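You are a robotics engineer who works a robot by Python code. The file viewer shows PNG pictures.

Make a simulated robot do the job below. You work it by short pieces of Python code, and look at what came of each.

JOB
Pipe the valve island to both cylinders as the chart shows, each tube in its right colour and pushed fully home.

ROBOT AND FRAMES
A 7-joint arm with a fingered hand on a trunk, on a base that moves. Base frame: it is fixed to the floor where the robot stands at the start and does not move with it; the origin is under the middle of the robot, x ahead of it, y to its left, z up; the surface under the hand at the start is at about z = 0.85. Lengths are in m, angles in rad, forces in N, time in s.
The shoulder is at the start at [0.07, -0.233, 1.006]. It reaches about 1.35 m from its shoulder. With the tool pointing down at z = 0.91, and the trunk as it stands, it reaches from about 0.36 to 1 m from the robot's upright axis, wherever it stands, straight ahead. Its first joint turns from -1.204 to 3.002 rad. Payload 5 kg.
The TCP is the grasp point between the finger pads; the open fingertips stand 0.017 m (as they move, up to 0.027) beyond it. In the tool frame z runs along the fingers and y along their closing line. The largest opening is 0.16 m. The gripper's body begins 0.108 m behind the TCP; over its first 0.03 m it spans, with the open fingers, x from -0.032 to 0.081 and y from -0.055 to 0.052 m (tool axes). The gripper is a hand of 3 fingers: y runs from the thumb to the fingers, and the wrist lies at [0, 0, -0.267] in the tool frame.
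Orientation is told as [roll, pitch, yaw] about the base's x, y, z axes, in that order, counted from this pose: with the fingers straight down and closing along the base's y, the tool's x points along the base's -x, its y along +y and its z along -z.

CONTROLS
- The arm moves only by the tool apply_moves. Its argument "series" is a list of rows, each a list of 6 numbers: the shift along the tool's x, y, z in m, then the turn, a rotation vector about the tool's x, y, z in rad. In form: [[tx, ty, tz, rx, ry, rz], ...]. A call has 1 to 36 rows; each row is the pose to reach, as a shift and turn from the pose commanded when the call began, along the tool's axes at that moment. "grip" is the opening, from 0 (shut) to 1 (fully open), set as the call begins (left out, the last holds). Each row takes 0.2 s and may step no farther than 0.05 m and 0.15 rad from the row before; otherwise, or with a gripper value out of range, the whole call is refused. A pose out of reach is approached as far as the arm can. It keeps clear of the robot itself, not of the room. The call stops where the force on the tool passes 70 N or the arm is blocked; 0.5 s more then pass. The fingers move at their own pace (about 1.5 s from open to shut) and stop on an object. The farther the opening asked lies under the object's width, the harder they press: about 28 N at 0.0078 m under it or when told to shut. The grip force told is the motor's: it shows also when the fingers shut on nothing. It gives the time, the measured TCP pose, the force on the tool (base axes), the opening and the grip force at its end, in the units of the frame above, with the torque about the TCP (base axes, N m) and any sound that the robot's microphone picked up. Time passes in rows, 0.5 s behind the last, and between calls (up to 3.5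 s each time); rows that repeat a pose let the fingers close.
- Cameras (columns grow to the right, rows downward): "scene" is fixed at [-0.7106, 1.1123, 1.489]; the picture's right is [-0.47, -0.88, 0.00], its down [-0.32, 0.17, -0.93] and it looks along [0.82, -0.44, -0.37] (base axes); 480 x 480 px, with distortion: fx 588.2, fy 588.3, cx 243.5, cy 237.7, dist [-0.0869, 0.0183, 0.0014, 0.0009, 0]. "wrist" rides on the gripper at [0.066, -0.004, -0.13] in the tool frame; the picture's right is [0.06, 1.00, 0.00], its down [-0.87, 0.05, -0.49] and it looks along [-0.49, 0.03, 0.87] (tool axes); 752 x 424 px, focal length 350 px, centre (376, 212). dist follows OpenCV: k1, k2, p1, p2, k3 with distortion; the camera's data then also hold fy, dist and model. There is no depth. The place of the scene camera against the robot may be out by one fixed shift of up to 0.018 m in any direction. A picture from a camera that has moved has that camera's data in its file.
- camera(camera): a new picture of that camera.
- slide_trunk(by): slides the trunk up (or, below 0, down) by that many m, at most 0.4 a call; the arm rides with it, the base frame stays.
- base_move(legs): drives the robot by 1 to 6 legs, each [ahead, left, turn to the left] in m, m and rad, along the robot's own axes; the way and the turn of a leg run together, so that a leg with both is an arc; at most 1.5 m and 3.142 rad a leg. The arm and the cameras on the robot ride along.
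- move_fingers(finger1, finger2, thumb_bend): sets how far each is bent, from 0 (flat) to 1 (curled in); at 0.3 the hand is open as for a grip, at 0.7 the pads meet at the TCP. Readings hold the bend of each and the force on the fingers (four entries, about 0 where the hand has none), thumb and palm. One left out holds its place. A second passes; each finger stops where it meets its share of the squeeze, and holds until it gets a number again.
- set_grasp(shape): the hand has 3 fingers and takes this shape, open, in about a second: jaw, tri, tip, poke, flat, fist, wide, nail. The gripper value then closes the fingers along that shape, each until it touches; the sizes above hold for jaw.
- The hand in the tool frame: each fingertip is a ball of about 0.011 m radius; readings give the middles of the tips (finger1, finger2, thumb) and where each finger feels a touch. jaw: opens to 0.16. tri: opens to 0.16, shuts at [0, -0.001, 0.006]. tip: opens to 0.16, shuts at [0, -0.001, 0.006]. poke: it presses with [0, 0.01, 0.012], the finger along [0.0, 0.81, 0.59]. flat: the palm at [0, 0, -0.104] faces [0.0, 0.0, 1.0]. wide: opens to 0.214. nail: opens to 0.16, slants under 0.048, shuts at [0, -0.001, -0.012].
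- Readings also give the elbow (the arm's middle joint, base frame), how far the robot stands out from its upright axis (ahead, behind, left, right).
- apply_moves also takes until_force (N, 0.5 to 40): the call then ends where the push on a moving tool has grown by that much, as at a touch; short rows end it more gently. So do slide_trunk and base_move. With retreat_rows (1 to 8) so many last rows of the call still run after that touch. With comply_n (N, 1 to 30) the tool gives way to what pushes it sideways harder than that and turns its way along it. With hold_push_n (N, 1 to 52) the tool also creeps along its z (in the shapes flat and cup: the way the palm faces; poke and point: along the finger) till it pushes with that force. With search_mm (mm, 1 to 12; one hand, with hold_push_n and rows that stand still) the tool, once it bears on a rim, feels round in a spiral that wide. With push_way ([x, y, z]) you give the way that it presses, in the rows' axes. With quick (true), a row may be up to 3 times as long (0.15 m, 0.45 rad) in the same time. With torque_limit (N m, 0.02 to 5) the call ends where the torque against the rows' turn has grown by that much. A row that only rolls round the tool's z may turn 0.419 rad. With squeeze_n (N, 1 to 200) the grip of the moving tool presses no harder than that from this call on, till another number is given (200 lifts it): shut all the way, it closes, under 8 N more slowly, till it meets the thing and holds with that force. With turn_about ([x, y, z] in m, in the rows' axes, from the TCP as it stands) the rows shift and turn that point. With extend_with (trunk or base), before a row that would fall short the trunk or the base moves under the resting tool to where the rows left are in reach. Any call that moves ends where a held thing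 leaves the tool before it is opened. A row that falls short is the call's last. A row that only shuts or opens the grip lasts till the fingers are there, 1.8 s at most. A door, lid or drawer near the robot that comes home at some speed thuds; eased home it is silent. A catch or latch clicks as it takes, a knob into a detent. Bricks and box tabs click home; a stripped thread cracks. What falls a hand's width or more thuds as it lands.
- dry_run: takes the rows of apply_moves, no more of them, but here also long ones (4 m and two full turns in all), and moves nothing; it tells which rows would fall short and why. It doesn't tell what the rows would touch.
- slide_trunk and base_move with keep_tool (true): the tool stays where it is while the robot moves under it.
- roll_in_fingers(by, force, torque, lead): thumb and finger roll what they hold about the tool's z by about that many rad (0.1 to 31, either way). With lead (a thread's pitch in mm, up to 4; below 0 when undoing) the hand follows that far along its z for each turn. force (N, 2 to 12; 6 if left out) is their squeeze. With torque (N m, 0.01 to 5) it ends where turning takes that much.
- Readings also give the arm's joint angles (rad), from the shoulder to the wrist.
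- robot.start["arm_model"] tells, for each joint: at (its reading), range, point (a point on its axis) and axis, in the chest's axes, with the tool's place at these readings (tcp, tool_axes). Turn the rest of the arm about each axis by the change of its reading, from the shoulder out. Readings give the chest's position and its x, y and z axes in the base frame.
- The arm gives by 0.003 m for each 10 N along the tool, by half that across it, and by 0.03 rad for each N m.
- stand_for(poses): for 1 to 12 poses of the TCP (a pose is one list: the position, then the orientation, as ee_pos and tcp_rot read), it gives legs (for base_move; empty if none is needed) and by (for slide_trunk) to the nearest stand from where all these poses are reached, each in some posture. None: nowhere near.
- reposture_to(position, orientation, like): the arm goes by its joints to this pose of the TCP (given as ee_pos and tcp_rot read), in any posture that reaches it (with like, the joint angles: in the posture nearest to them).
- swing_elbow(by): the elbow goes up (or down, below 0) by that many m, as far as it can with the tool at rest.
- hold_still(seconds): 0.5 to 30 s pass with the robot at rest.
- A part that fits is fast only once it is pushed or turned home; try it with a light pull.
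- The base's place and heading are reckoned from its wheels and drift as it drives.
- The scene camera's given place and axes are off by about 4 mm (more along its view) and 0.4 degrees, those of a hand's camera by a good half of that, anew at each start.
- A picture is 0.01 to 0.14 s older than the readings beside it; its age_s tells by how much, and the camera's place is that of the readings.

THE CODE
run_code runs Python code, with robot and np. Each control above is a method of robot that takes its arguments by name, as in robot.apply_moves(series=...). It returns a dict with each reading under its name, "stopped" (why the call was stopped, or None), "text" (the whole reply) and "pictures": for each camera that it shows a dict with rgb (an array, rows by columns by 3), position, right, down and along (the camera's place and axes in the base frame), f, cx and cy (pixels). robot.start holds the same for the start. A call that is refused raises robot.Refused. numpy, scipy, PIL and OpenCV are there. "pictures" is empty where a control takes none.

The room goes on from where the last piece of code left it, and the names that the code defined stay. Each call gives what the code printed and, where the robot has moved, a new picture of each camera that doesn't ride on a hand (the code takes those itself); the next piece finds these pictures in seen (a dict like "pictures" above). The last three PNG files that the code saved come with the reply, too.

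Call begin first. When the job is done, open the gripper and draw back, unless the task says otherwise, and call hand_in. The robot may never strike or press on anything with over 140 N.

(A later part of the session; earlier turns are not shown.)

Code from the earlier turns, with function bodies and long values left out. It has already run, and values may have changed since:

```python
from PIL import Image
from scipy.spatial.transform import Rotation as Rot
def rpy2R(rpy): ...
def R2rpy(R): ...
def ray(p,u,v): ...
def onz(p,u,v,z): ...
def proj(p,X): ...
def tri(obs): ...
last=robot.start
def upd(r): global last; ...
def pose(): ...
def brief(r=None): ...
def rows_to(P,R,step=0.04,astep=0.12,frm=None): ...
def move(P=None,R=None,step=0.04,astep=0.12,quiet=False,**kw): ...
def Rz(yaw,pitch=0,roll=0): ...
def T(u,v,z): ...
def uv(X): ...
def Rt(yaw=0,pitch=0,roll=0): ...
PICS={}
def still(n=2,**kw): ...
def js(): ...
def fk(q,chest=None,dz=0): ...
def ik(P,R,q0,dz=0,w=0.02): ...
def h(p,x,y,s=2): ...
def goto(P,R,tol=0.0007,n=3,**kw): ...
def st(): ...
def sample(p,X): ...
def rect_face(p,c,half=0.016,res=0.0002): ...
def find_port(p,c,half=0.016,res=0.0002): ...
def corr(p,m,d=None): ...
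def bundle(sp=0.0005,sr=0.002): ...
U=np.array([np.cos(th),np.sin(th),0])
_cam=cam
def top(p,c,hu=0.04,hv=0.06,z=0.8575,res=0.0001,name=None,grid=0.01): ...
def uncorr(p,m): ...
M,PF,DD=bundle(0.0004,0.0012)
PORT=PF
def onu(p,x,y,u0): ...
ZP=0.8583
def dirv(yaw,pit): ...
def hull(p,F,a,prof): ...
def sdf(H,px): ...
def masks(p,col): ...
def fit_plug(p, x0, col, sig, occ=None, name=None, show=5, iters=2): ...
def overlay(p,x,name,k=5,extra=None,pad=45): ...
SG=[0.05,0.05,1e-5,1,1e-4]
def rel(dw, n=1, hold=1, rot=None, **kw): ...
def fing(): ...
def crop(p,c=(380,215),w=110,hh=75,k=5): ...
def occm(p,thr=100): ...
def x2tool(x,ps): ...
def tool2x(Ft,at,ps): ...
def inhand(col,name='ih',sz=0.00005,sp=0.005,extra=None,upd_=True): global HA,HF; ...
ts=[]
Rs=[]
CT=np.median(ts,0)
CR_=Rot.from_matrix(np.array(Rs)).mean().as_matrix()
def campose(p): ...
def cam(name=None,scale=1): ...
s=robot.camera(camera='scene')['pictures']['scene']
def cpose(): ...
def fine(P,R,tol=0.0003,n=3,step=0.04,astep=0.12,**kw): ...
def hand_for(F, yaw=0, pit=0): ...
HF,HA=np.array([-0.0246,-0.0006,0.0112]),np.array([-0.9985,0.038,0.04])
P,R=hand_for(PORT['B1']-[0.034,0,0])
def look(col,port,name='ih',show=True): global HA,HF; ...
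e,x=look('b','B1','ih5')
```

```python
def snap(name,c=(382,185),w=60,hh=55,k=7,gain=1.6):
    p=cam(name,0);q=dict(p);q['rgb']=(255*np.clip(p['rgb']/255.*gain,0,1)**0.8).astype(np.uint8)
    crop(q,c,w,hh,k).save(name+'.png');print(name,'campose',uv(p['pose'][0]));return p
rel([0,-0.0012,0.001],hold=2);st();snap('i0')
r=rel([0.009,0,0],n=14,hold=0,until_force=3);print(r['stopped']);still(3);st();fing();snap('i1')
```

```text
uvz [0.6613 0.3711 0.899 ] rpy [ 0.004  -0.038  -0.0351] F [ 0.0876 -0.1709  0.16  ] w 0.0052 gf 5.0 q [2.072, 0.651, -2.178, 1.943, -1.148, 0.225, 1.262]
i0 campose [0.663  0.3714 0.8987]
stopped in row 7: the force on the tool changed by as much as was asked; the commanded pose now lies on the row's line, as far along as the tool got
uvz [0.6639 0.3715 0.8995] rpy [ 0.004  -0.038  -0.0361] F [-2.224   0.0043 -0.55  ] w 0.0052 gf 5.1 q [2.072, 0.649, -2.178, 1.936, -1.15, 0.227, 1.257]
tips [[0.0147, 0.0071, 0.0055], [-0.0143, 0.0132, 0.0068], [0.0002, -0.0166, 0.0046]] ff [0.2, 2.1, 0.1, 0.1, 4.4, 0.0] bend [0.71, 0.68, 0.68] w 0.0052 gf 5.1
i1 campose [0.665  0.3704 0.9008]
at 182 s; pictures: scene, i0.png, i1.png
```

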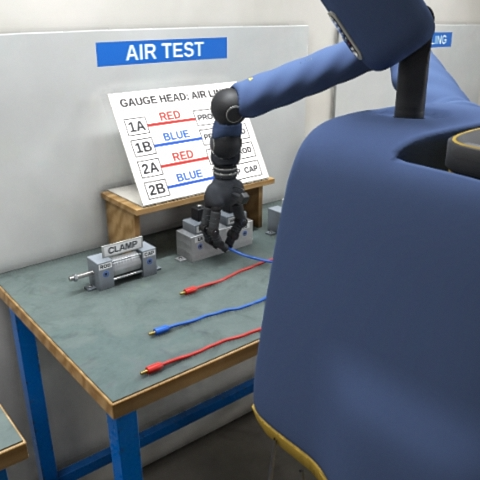

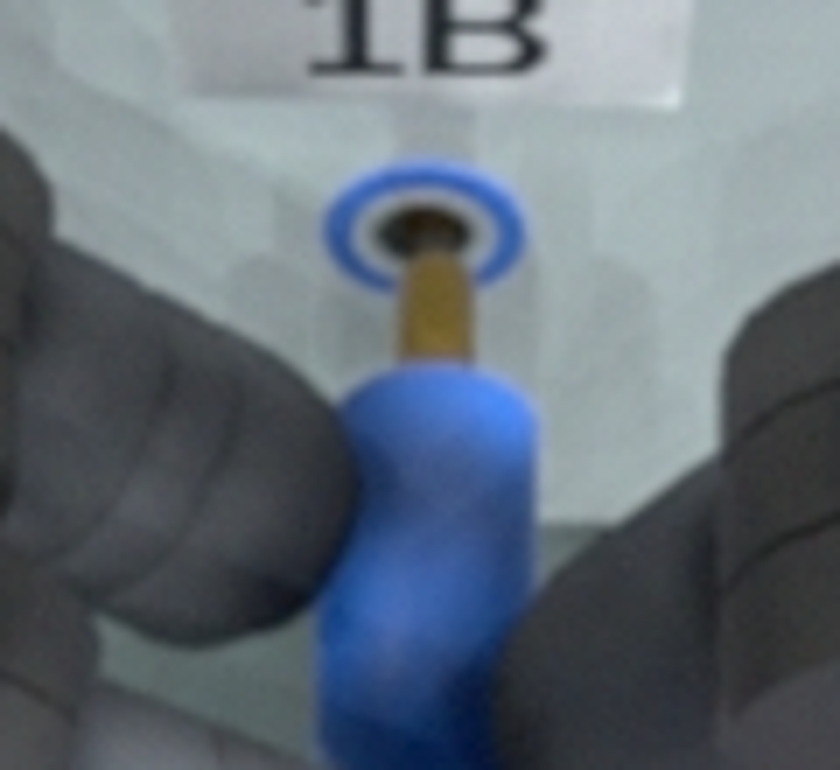

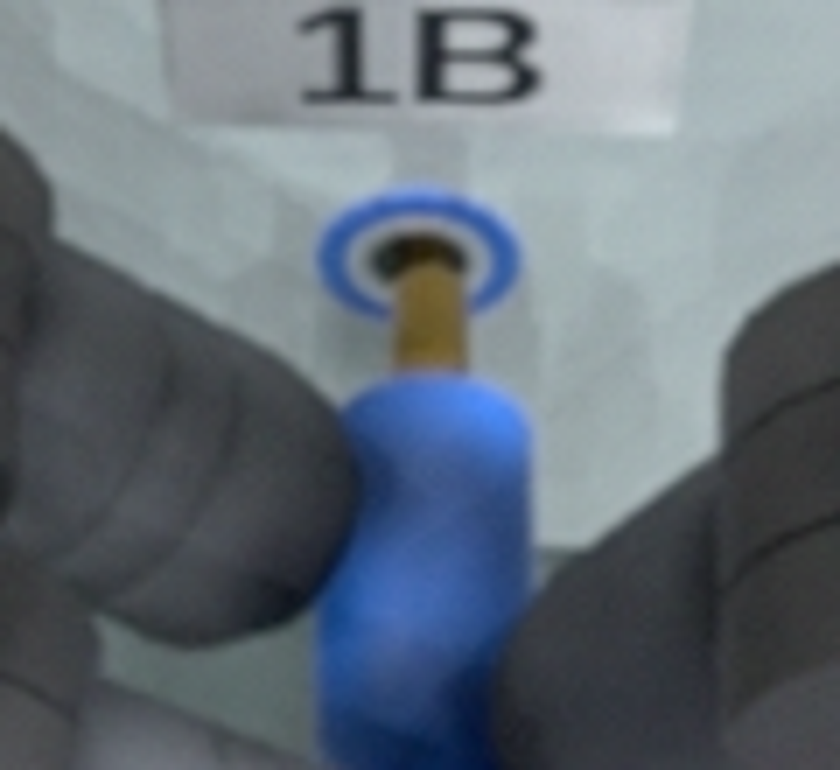

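```python
rel([-0.002,0,0],hold=1);rel([0,0.0005,0.0013],hold=2);st();snap('i0')
r=rel([0.009,0,0],n=14,hold=0,until_force=3);print(r['stopped']);still(3);st();fing();snap('i1')
```

```text
uvz [0.6618 0.3719 0.9005] rpy [ 0.004  -0.039  -0.0351] F [ 0.3514  0.6224 -0.35  ] w 0.0052 gf 5.0 q [2.072, 0.651, -2.175, 1.941, -1.152, 0.225, 1.262]
i0 campose [0.6632 0.3714 0.9013]
stopped in row 11: the force on the tool changed by as much as was asked; the commanded pose now lies on the row's line, as far along as the tool got
uvz [0.6676 0.3716 0.9013] rpy [ 0.006  -0.038  -0.0361] F [-2.3337  0.5676  0.59  ] w 0.0052 gf 4.3 q [2.07, 0.648, -2.175, 1.927, -1.154, 0.23, 1.251]
tips [[0.0147, 0.0071, 0.0055], [-0.0143, 0.0132, 0.0068], [0.0002, -0.0166, 0.0046]] ff [0.0, 2.8, 0.0, 0.0, 4.2, 0.0] bend [0.71, 0.68, 0.68] w 0.0052 gf 4.3
i1 campose [0.6676 0.3718 0.9011]
at 187 s; pictures: scene, i0.png, i1.png
```

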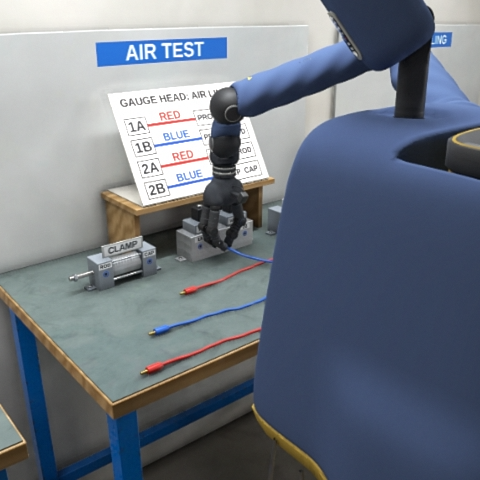

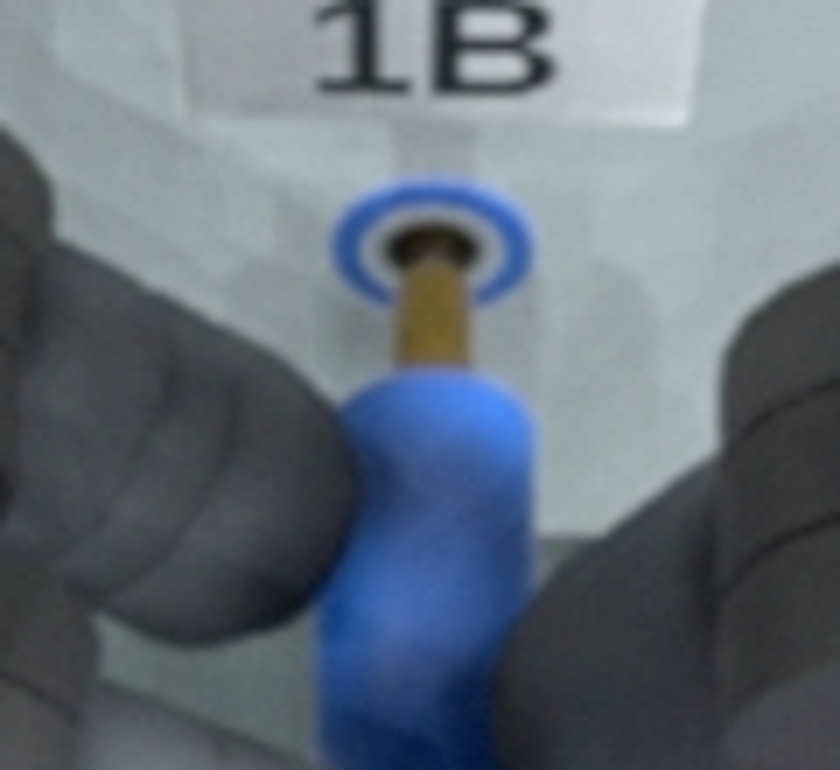

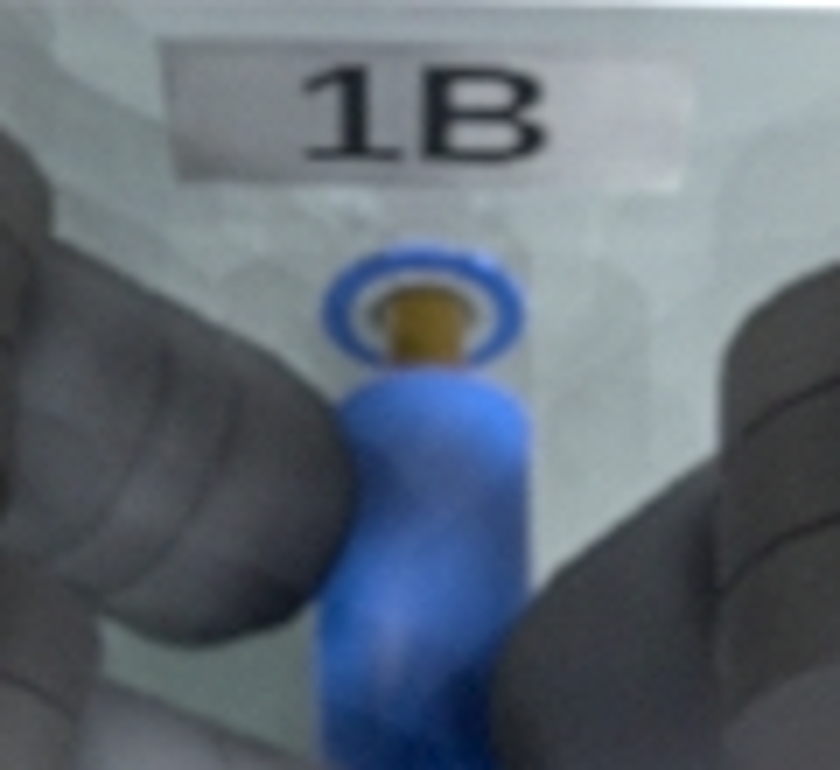

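```python
def snd(r):
    s=[l for l in r['text'].split('\n') if 'sound' in l.lower() or 'click' in l.lower() or 'heard' in l.lower()]
    if s: print('   ',s)
def pl(r=None):
    r=r or last
    print('uvz',uv(r['ee_pos']),'F',np.round(uv(r.get('mean force',r['wrist_force'])),1),'ff',r['finger forces'],'gf',r['grasp_force'],'w',r['gripper_width'],r['stopped'] or '');snd(r)
def strip(ps,name,c=(382,205),w=42,hh=66,k=4,gain=1.6):
    ims=[]
    for p in ps:
        q=dict(p);q['rgb']=(255*np.clip(p['rgb']/255.*gain,0,1)**0.8).astype(np.uint8);ims.append(np.array(crop(q,c,w,hh,k)))
    Image.fromarray(np.hstack(ims)).save(name+'.png')
ps=[cam()]
still(6,grip=0.0,squeeze_n=16);pl();fing();ps.append(cam())
for i in range(3):
    rel([0.0015,0,0],n=2,hold=3);pl();ps.append(cam())
strip(ps,'strip')
```

```text
uvz [0.6676 0.3715 0.9013] F [-1.9  0.4  0.3] ff [0.0, 2.8, 0.0, 0.0, 4.2, 0.0] gf 5.2 w 0.0052 
tips [[0.0147, 0.0071, 0.0055], [-0.015, 0.014, 0.0082], [0.0002, -0.0166, 0.0046]] ff [0.0, 2.8, 0.0, 0.0, 4.2, 0.0] bend [0.71, 0.68, 0.68] w 0.0052 gf 5.2
uvz [0.6681 0.3713 0.901 ] F [-3.5  0.5  0.3] ff [0.0, 3.1, 0.1, 0.1, 3.9, 0.0] gf 4.3 w 0.0052 
uvz [0.6698 0.3722 0.9009] F [-2.1  0.1  1.2] ff [0.9, 2.4, 0.0, 0.0, 2.1, 0.0] gf 4.7 w 0.0028 
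uvz [0.6701 0.3723 0.9007] F [-5.3  0.8  1. ] ff [3.8, 3.1, 0.1, 0.0, 2.4, 0.1] gf 5.0 w 0.0026
at 192 s; pictures: scene, strip.png
```

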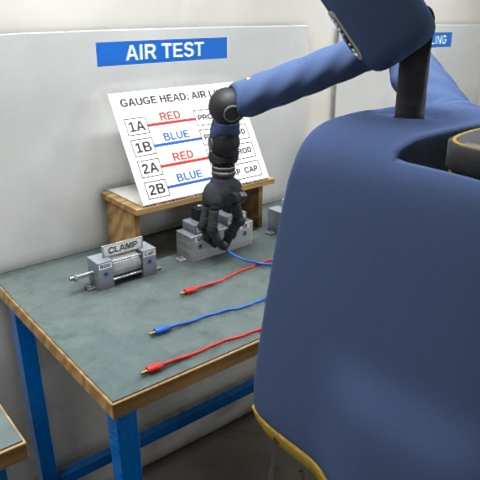

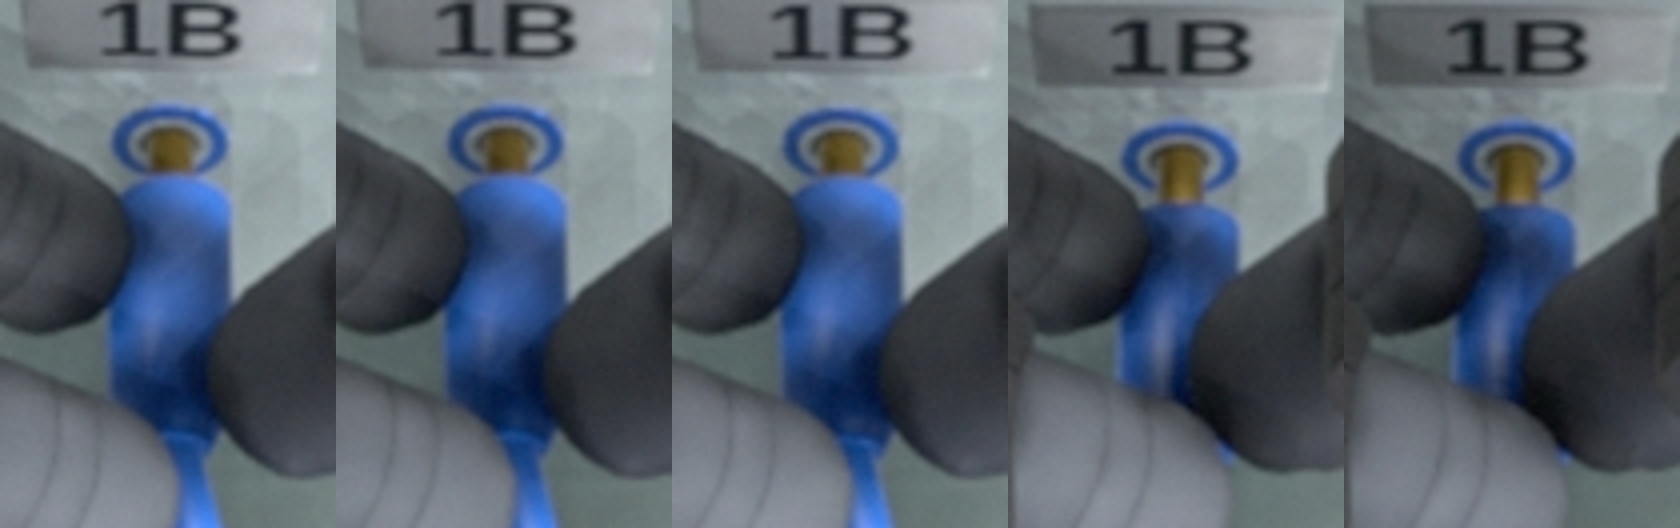

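```python
print(last['text'])
snap('i0',c=(382,215),w=90,hh=75,k=6)
s=robot.camera(camera='scene')['pictures']['scene']
crop(s,(222,245),36,26,14).save('sc.png')
```

```text
t: 192.0
ee_pos: [0.5822, 0.4986, 0.9007]
tcp_rot: [0.006, -0.035, 0.169]
wrist_force: [-5.2, -0.1, 1.2]
mean force: [-5.36, -0.32, 1.02]
torque: [-0.01, 0.03, 0.03]
gripper_width: 0.0026
grasp_force: 5.0
shape: jaw
bend: [0.72, 0.69, 0.68]
finger forces: [3.8, 3.1, 0.1, 0.0, 2.4, 0.1]
fingertips: [[0.015, 0.0024, 0.005], [-0.0145, 0.0128, 0.0065], [0.0, -0.0123, 0.0043]]
touch: [[0.0095, 0.0021, 0.0161], [-0.0154, 0.0063, 0.0109], [0.0004, -0.0057, 0.0108]]
joint angles: [2.066, 0.644, -2.173, 1.916, -1.154, 0.234, 1.244]
elbow: [0.3988, 0.1298, 1.4133]
joints allow a turn about the tool's z of: [1.745, -4.363]
trunk travel left (down, up): [-0.599, 0.341]
robot x, y, heading: [-0.193, 0.5669, 0.197]
stands out: [0.791, 0.28, 0.28, 0.647]
chest position: [-0.1852, 0.5628, 1.2088]
chest axes: [[0.9802, 0.1981, -0.004], [-0.1981, 0.9802, 0.0037], [0.0046, -0.0029, 1.0]]
i0 campose [0.6706 0.3711 0.9016]
at 192 s; pictures: i0.png, sc.png
```

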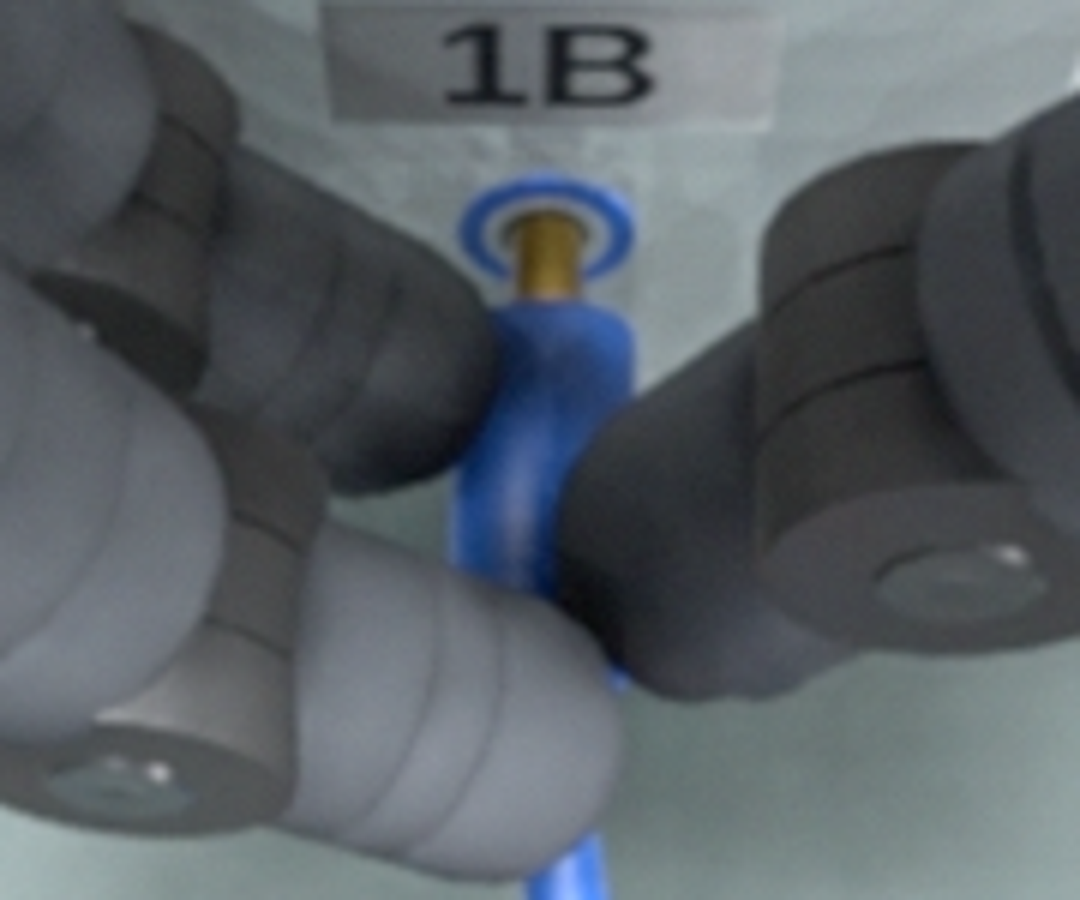

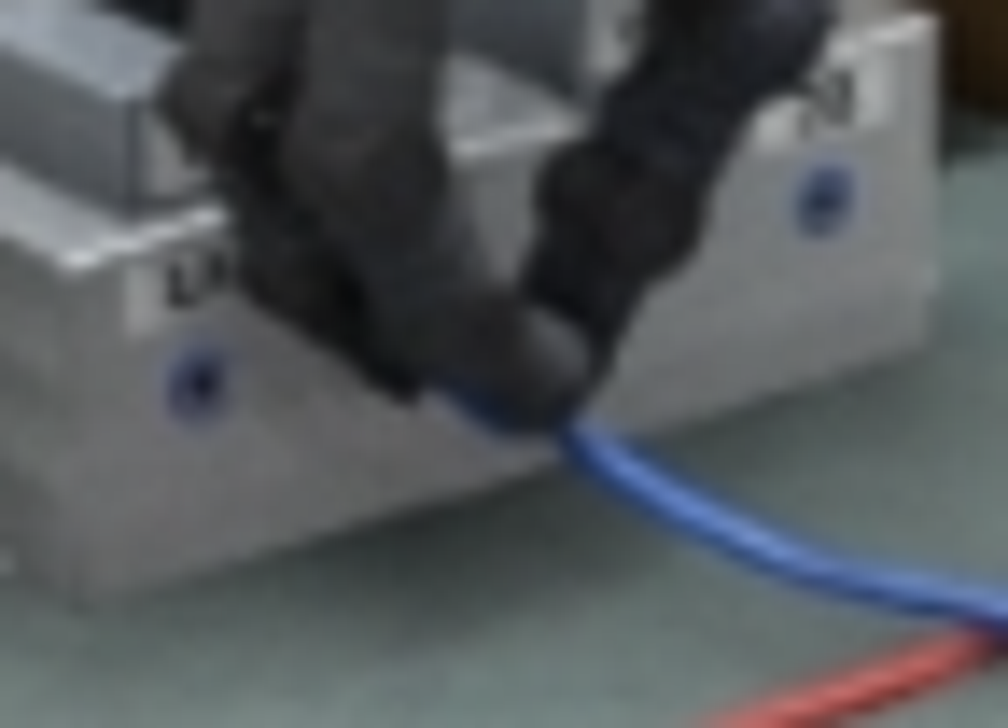

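```python
rel([-0.003,0,-0.001],n=3,hold=2);pl();fing();a=cam()
rel([-0.012,0,-0.002],n=4,hold=1);pl();fing();b=cam()
rel([-0.03,0,-0.022],n=6,hold=1);pl();fing();c=cam('w',1)
strip([a,b,c],'strip')
```

```text
uvz [0.6693 0.3721 0.9012] F [0.7 0.9 1.8] ff [0.0, 2.6, 0.1, 0.0, 2.1, 0.0] gf 5.1 w 0.0017 
tips [[0.0154, 0.0019, 0.0047], [-0.0144, 0.0136, 0.0056], [0.0, -0.0123, 0.0043]] ff [0.0, 2.6, 0.1, 0.0, 2.1, 0.0] bend [0.73, 0.69, 0.68] w 0.0017 gf 5.1
uvz [0.6579 0.3708 0.8988] F [-0.4  0.6  0.2] ff [0.0, 0.7, 0.1, 0.1, 0.0, 0.0] gf 5.1 w 0.0004 stopped in row 5: the held thing left the tool; the commanded pose is now the measured one
tips [[0.0154, 0.0019, 0.0047], [-0.0151, 0.0091, 0.005], [-0.0004, -0.0119, 0.0031]] ff [0.0, 0.7, 0.1, 0.1, 0.0, 0.0] bend [0.73, 0.71, 0.69] w 0.0004 gf 5.1
uvz [0.6286 0.3697 0.8753] F [-0.1  0.4 -0.5] ff [0.1, 0.0, 0.0, 0.0, 0.0, 0.0] gf 15.3 w 0.0001 
tips [[0.0146, 0.0036, 0.005], [-0.0148, 0.0057, 0.0038], [-0.0004, -0.0076, 0.0031]] ff [0.1, 0.0, 0.0, 0.0, 0.0, 0.0] bend [0.73, 0.72, 0.71] w 0.0001 gf 15.3
at 197 s; pictures: scene, w.png, strip.png
```

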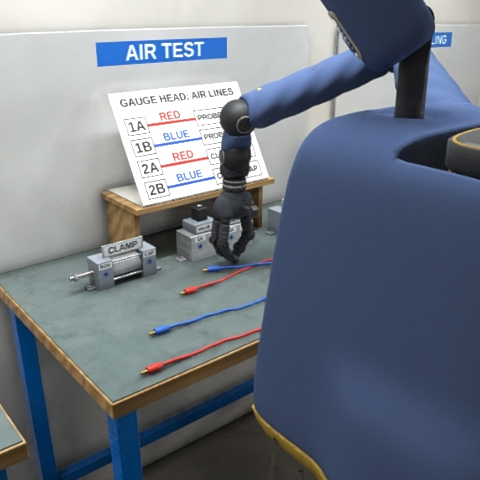

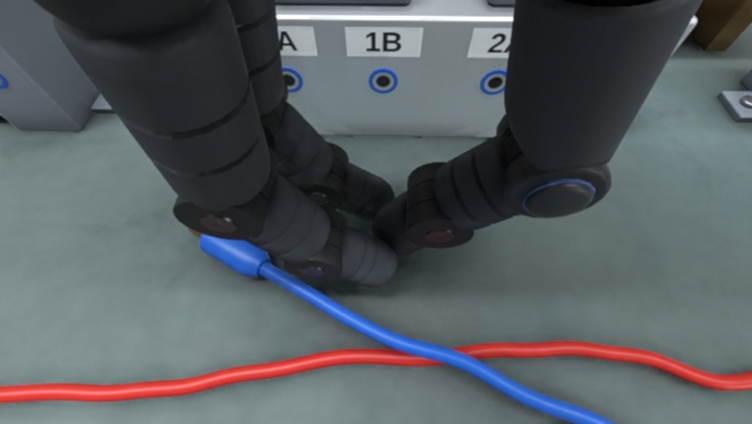

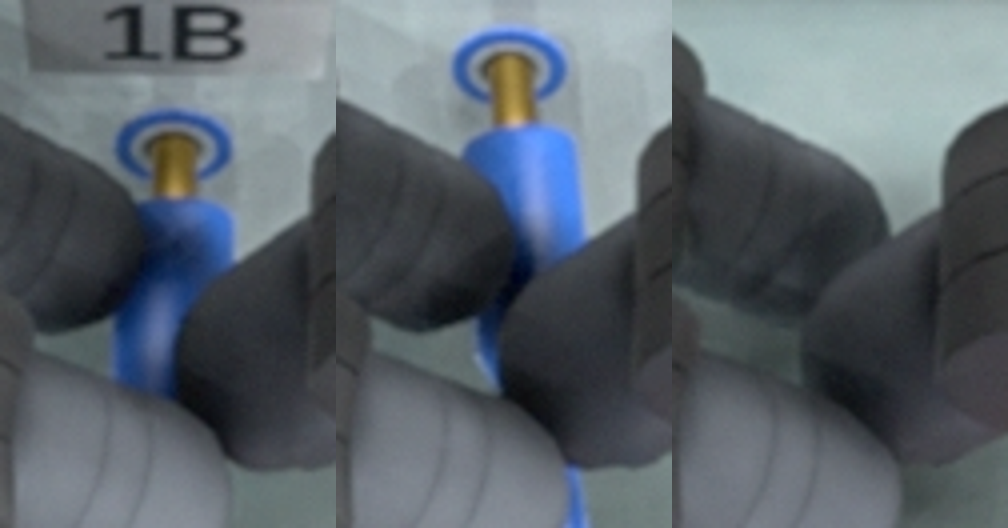

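```python
p=PICS['w'];a=uv(onz(p,207,242,ZP));b=uv(onz(p,265,268,ZP));yaw=np.arctan2(*(a-b)[1::-1]);print(a,b,yaw)
rel([0,0,0.04],n=3,hold=0,grip=0.2)
x=np.r_[a,yaw,0]
def hover(x,col,s=0.019,name='hv',dz=0.045):
    G=T(*x[:3])-s*dirv(x[3],0)
    move(G+[0,0,dz],Rt(x[3]),quiet=True,step=0.03,astep=0.12);still(2)
    p=cam(name,0)
    x=fit_plug(p,x,col,SG,occ=occm(p,80),name=name);print('plug',x);return x
x=hover(x,'b')
```

```text
[0.6261 0.45   0.8583] [0.6139 0.4207 0.8583] 1.1770313941092452
plug [ 0.6298  0.4504  0.8583  1.0661 -0.    ]
at 201 s; pictures: scene, hv.png
```

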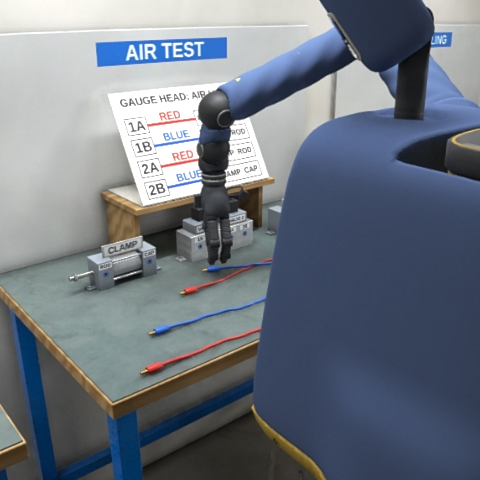

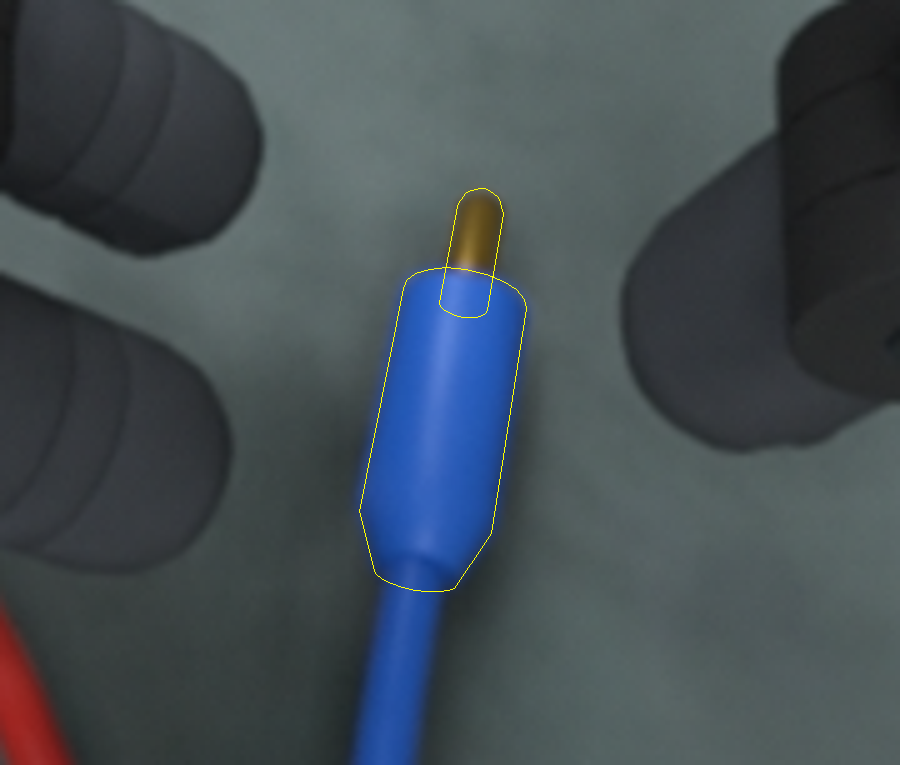

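```python
def descend(x,col,s=0.019,g=0.18,dyaw=0):
    G=T(*x[:3])-s*dirv(x[3],0)
    move(G+[0,0,0.025],Rt(x[3]+dyaw),quiet=True,step=0.02,grip=g)
    move(G+[0,0,0.016],Rt(x[3]+dyaw),quiet=True,step=0.005);still(2)
    for i in range(2):
        p=cam('dn',0);x=fit_plug(p,x,col,SG,occ=occm(p,80))
        G=T(*x[:3])-s*dirv(x[3],0);R=Rt(x[3]+dyaw);G=G+R@[0,0.0007,0];G[2]=0.8735
        rows=rows_to(G,R,0.005,0.05,frm=p['pose']);print('corr',np.array(rows[-1])*1000)
        if i==1 and np.abs(rows[-1][:2]).max()<0.0007: break
        upd(robot.apply_moves(series=rows+[rows[-1]]*2))
    r=rel([0,0,-0.009],n=12,hold=0,until_force=1.5);still(2);pl()
    p=cam('dn',0);x=fit_plug(p,x,col,SG,occ=occm(p,80),name='dn');print('tool F',x2tool(x,p['pose'])[0]*1000)
    return x
x=descend(x,'b')
a=cam()
r=still(9,grip=0.0,squeeze_n=28);pl();fing();print(last.get('touch'))
b=cam();strip([a,b],'strip',w=70,k=5,gain=1.2)
```

```text
corr [ 0.4969  0.1354  0.5559 -2.9148  0.7459 -7.5211]
corr [ 0.0397 -0.2862  0.3585 -0.6933  2.1495  1.4286]
uvz [0.6193 0.4346 0.8689] F [0.3 0.3 0.8] ff [0.0, 0.9, 0.0, 0.1, 0.0, 0.1] gf 0.0 w 0.0277 
tool F [-18.6218  -0.5622   9.2811]
uvz [0.6192 0.4338 0.8691] F [-0.5  0.1  1.5] ff [1.6, 3.7, 0.0, 0.0, 6.2, 0.0] gf 5.0 w 0.0045 
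tips [[0.0154, 0.0131, 0.0066], [-0.0147, 0.014, 0.0074], [0.0003, -0.0153, 0.0055]] ff [1.6, 3.7, 0.0, 0.0, 6.2, 0.0] bend [0.68, 0.68, 0.69] w 0.0045 gf 5.0
[[0.0106, 0.0064, 0.01], [-0.0136, 0.006, 0.0096], [-0.0012, -0.0058, 0.0093]]
at 210 s; pictures: scene, dn.png, strip.png
```

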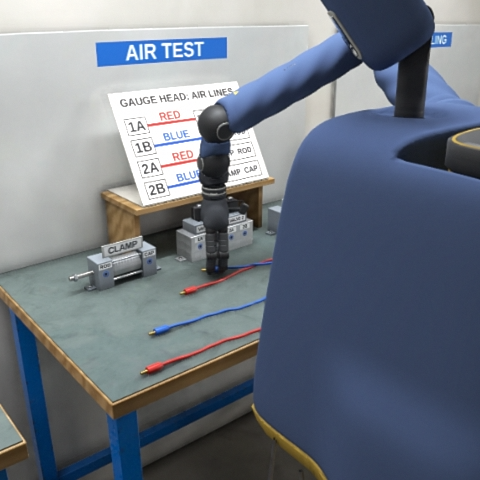

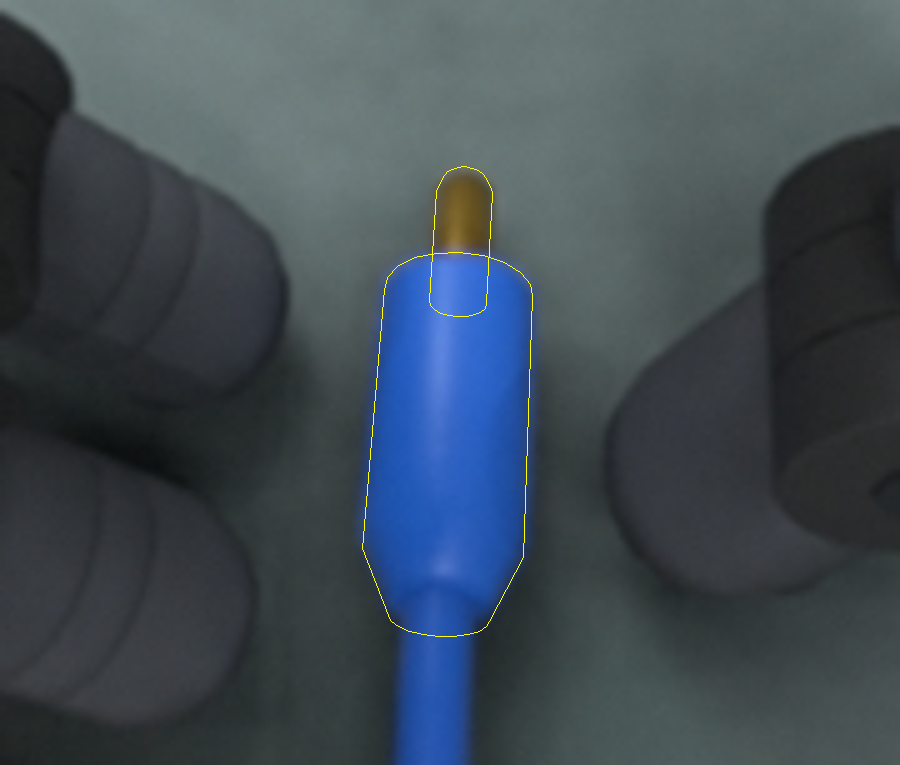

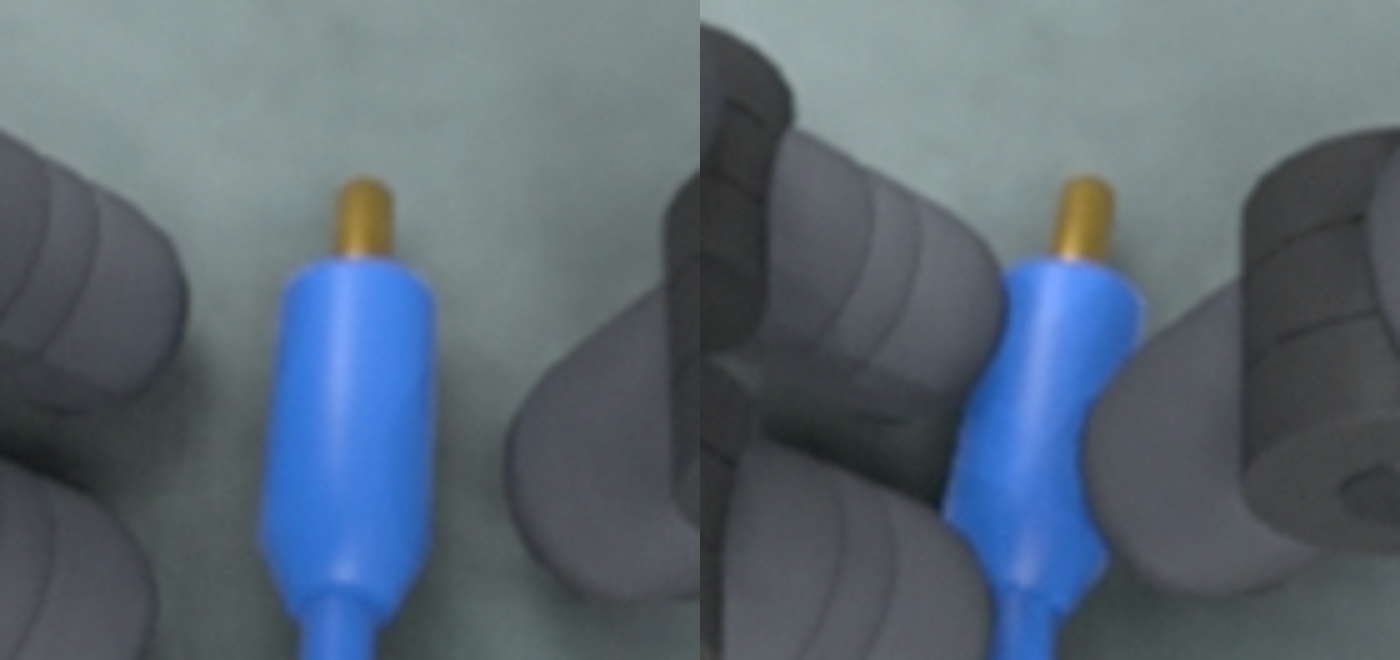

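```python
print(last['text'])
ps=[cam()]
still(8,grip=0.0,squeeze_n=200);pl();fing();ps.append(cam())
r=upd(robot.move_fingers(finger1=0.85,finger2=0.85,thumb_bend=0.85));print(r['text']);ps.append(cam())
strip(ps,'strip',w=55,k=4,gain=1.2)
```

```text
t: 209.8
ee_pos: [0.5201, 0.5487, 0.8691]
tcp_rot: [0.002, -0.001, 1.268]
wrist_force: [-1.0, 0.4, 2.5]
mean force: [-0.48, -0.02, 1.53]
torque: [0.05, 0.0, 0.0]
gripper_width: 0.0045
grasp_force: 5.0
shape: jaw
bend: [0.68, 0.68, 0.69]
finger forces: [1.6, 3.7, 0.0, 0.0, 6.2, 0.0]
fingertips: [[0.0154, 0.0131, 0.0066], [-0.0147, 0.014, 0.0074], [0.0003, -0.0153, 0.0055]]
touch: [[0.0106, 0.0064, 0.01], [-0.0136, 0.006, 0.0096], [-0.0012, -0.0058, 0.0093]]
joint angles: [2.065, 0.546, -2.218, 2.011, -1.063, 0.22, 0.314]
elbow: [0.415, 0.1778, 1.4245]
joints allow a turn about the tool's z of: [2.793, -3.316]
trunk travel left (down, up): [-0.6, 0.34]
robot x, y, heading: [-0.193, 0.5668, 0.197]
stands out: [0.762, 0.28, 0.28, 0.6]
chest position: [-0.1858, 0.5626, 1.208]
chest axes: [[0.9802, 0.1981, -0.0043], [-0.1981, 0.9802, 0.0034], [0.0049, -0.0025, 1.0]]
uvz [0.6192 0.4338 0.8691] F [-0.7 -0.3  2.3] ff [1.5, 3.8, 0.0, 0.0, 6.2, 0.0] gf 4.8 w 0.0045 
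tips [[0.0154, 0.0131, 0.0066], [-0.0147, 0.014, 0.0074], [0.0003, -0.0153, 0.0055]] ff [1.5, 3.8, 0.0, 0.0, 6.2, 0.0] bend [0.68, 0.68, 0.69] w 0.0045 gf 4.8
t: 212.4
ee_pos: [0.5201, 0.5486, 0.8688]
tcp_rot: [0.002, -0.001, 1.268]
wrist_force: [0.1, -0.3, 2.2]
mean force: [-0.36, -0.32, 2.2]
torque: [-0.07, 0.06, -0.03]
gripper_width: 0.0143
grasp_force: 19.9
shape: fingers
bend: [0.68, 0.68, 0.69]
finger forces: [7.3, 11.5, 0.0, 0.0, 20.4, 0.1]
fingertips: [[0.0146, 0.0144, 0.0072], [-0.0149, 0.0146, 0.0066], [-0.0002, -0.0108, 0.0034]]
touch: [[0.0113, 0.0078, 0.0095], [-0.0146, 0.0066, 0.0082], [-0.0009, -0.0039, 0.0084]]
joint angles: [2.065, 0.546, -2.218, 2.011, -1.063, 0.22, 0.316]
elbow: [0.415, 0.1778, 1.4245]
trunk travel left (down, up): [-0.6, 0.34]
robot x, y, heading: [-0.193, 0.5669, 0.197]
stands out: [0.762, 0.28, 0.28, 0.6]
chest position: [-0.1857, 0.5626, 1.208]
chest axes: [[0.9802, 0.1981, -0.0044], [-0.1981, 0.9802, 0.0035], [0.005, -0.0025, 1.0]]
at 212 s; pictures: scene, strip.png
```

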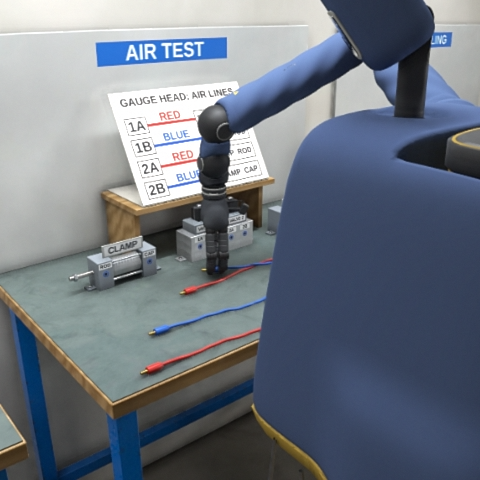

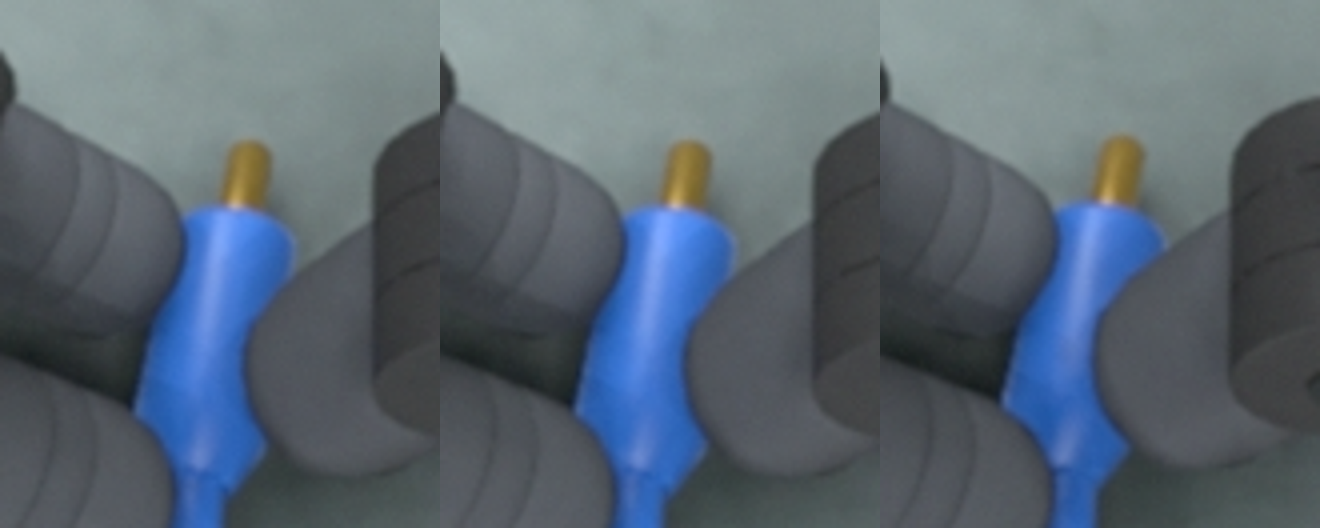

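```python
ps=[cam()]
for d in [0.002,0.004,0.01]:
    rel([0,0,d],n=3,hold=3);pl();fing();print(last.get('touch'));ps.append(cam())
strip(ps,'strip',w=50,k=4,gain=1.2)
```

```text
uvz [0.6192 0.4346 0.8738] F [-0.8 -0.6  7.4] ff [4.8, 9.3, 0.1, 0.0, 15.1, 0.1] gf 14.7 w 0.0069 
tips [[0.0145, 0.0099, 0.006], [-0.0149, 0.0115, 0.0043], [0.0002, -0.0046, -0.0003]] ff [4.8, 9.3, 0.1, 0.0, 15.1, 0.1] bend [0.7, 0.7, 0.72] w 0.0069 gf 14.7
[[0.0086, 0.0064, 0.0168], [-0.015, 0.0063, 0.0118], [-0.0054, -0.0044, 0.0133]]
uvz [0.6203 0.4345 0.8765] F [-1.  -0.2  4.6] ff [0.0, 0.1, 0.0, 0.0, 0.0, 0.0] gf 0.2 w 0.0032 stopped in row 6: the held thing left the tool; the commanded pose is now the measured one
tips [[0.0151, 0.007, 0.0038], [-0.0148, 0.0074, 0.0044], [0.0, -0.0008, -0.0019]] ff [0.0, 0.1, 0.0, 0.0, 0.0, 0.0] bend [0.72, 0.71, 0.74] w 0.0032 gf 0.2
None
uvz [0.6197 0.4337 0.8856] F [-0.2 -0.   0. ] ff [0.0, 0.0, 0.0, 0.1, 0.0, 0.0] gf 0.0 w 0.0032 
tips [[0.0151, 0.007, 0.0038], [-0.0148, 0.0074, 0.0044], [0.0, -0.0008, -0.0019]] ff [0.0, 0.0, 0.0, 0.1, 0.0, 0.0] bend [0.72, 0.72, 0.74] w 0.0032 gf 0.0
None
at 217 s; pictures: scene, strip.png
```

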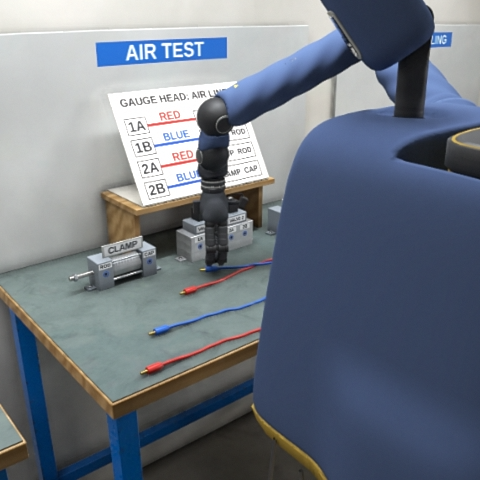

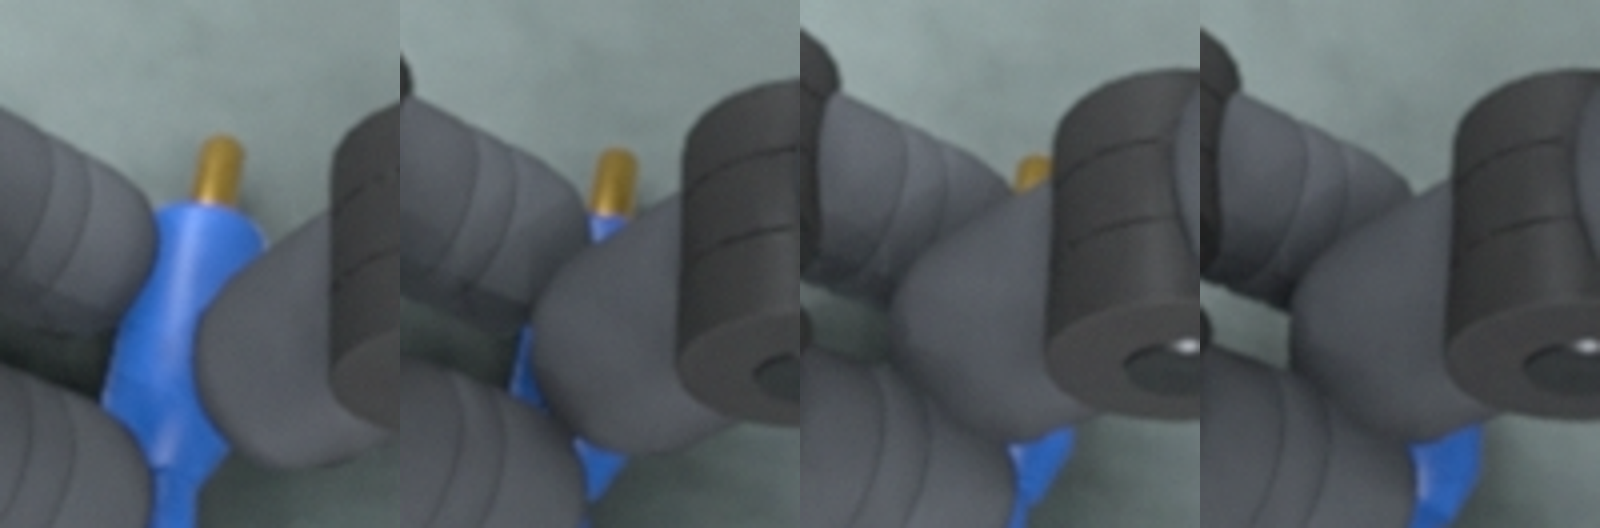

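```python
rel([0,0,0.02],n=2,hold=0)
rel([-0.03,0,0.03],n=2,hold=0)
r=upd(robot.set_grasp(shape='nail'))
for g in [0.3,0.24,0.2,0.16]:
    still(5,grip=g);fing()
x=hover(x,'b')
p=cam('w',2)
```

```text
tips [[0.0149, 0.034, -0.0121], [-0.0148, 0.0344, -0.012], [0.0, -0.0359, -0.0136]] ff [0.1, 0.0, 0.0, 0.0, 0.0, 0.1] bend [0.62, 0.62, 0.46] w 0.0483 gf 0.0
tips [[0.0151, 0.0302, -0.0115], [-0.0144, 0.0296, -0.0122], [0.0003, -0.0309, -0.0134]] ff [0.0, 0.0, 0.0, 0.1, 0.0, 0.0] bend [0.65, 0.65, 0.5] w 0.0379 gf 0.1
tips [[0.0156, 0.0255, -0.0122], [-0.0144, 0.0259, -0.012], [0.0002, -0.029, -0.0126]] ff [0.0, 0.0, 0.1, 0.0, 0.0, 0.0] bend [0.67, 0.67, 0.52] w 0.0315 gf 0.1
tips [[0.0148, 0.0238, -0.0118], [-0.0157, 0.0231, -0.0106], [0.0003, -0.0247, -0.0135]] ff [0.1, 0.0, 0.0, 0.1, 0.0, 0.0] bend [0.69, 0.69, 0.54] w 0.0255 gf 0.0
plug [ 0.6353  0.4521  0.8583  1.0149 -0.    ]
at 228 s; pictures: scene, hv.png, w.png
```

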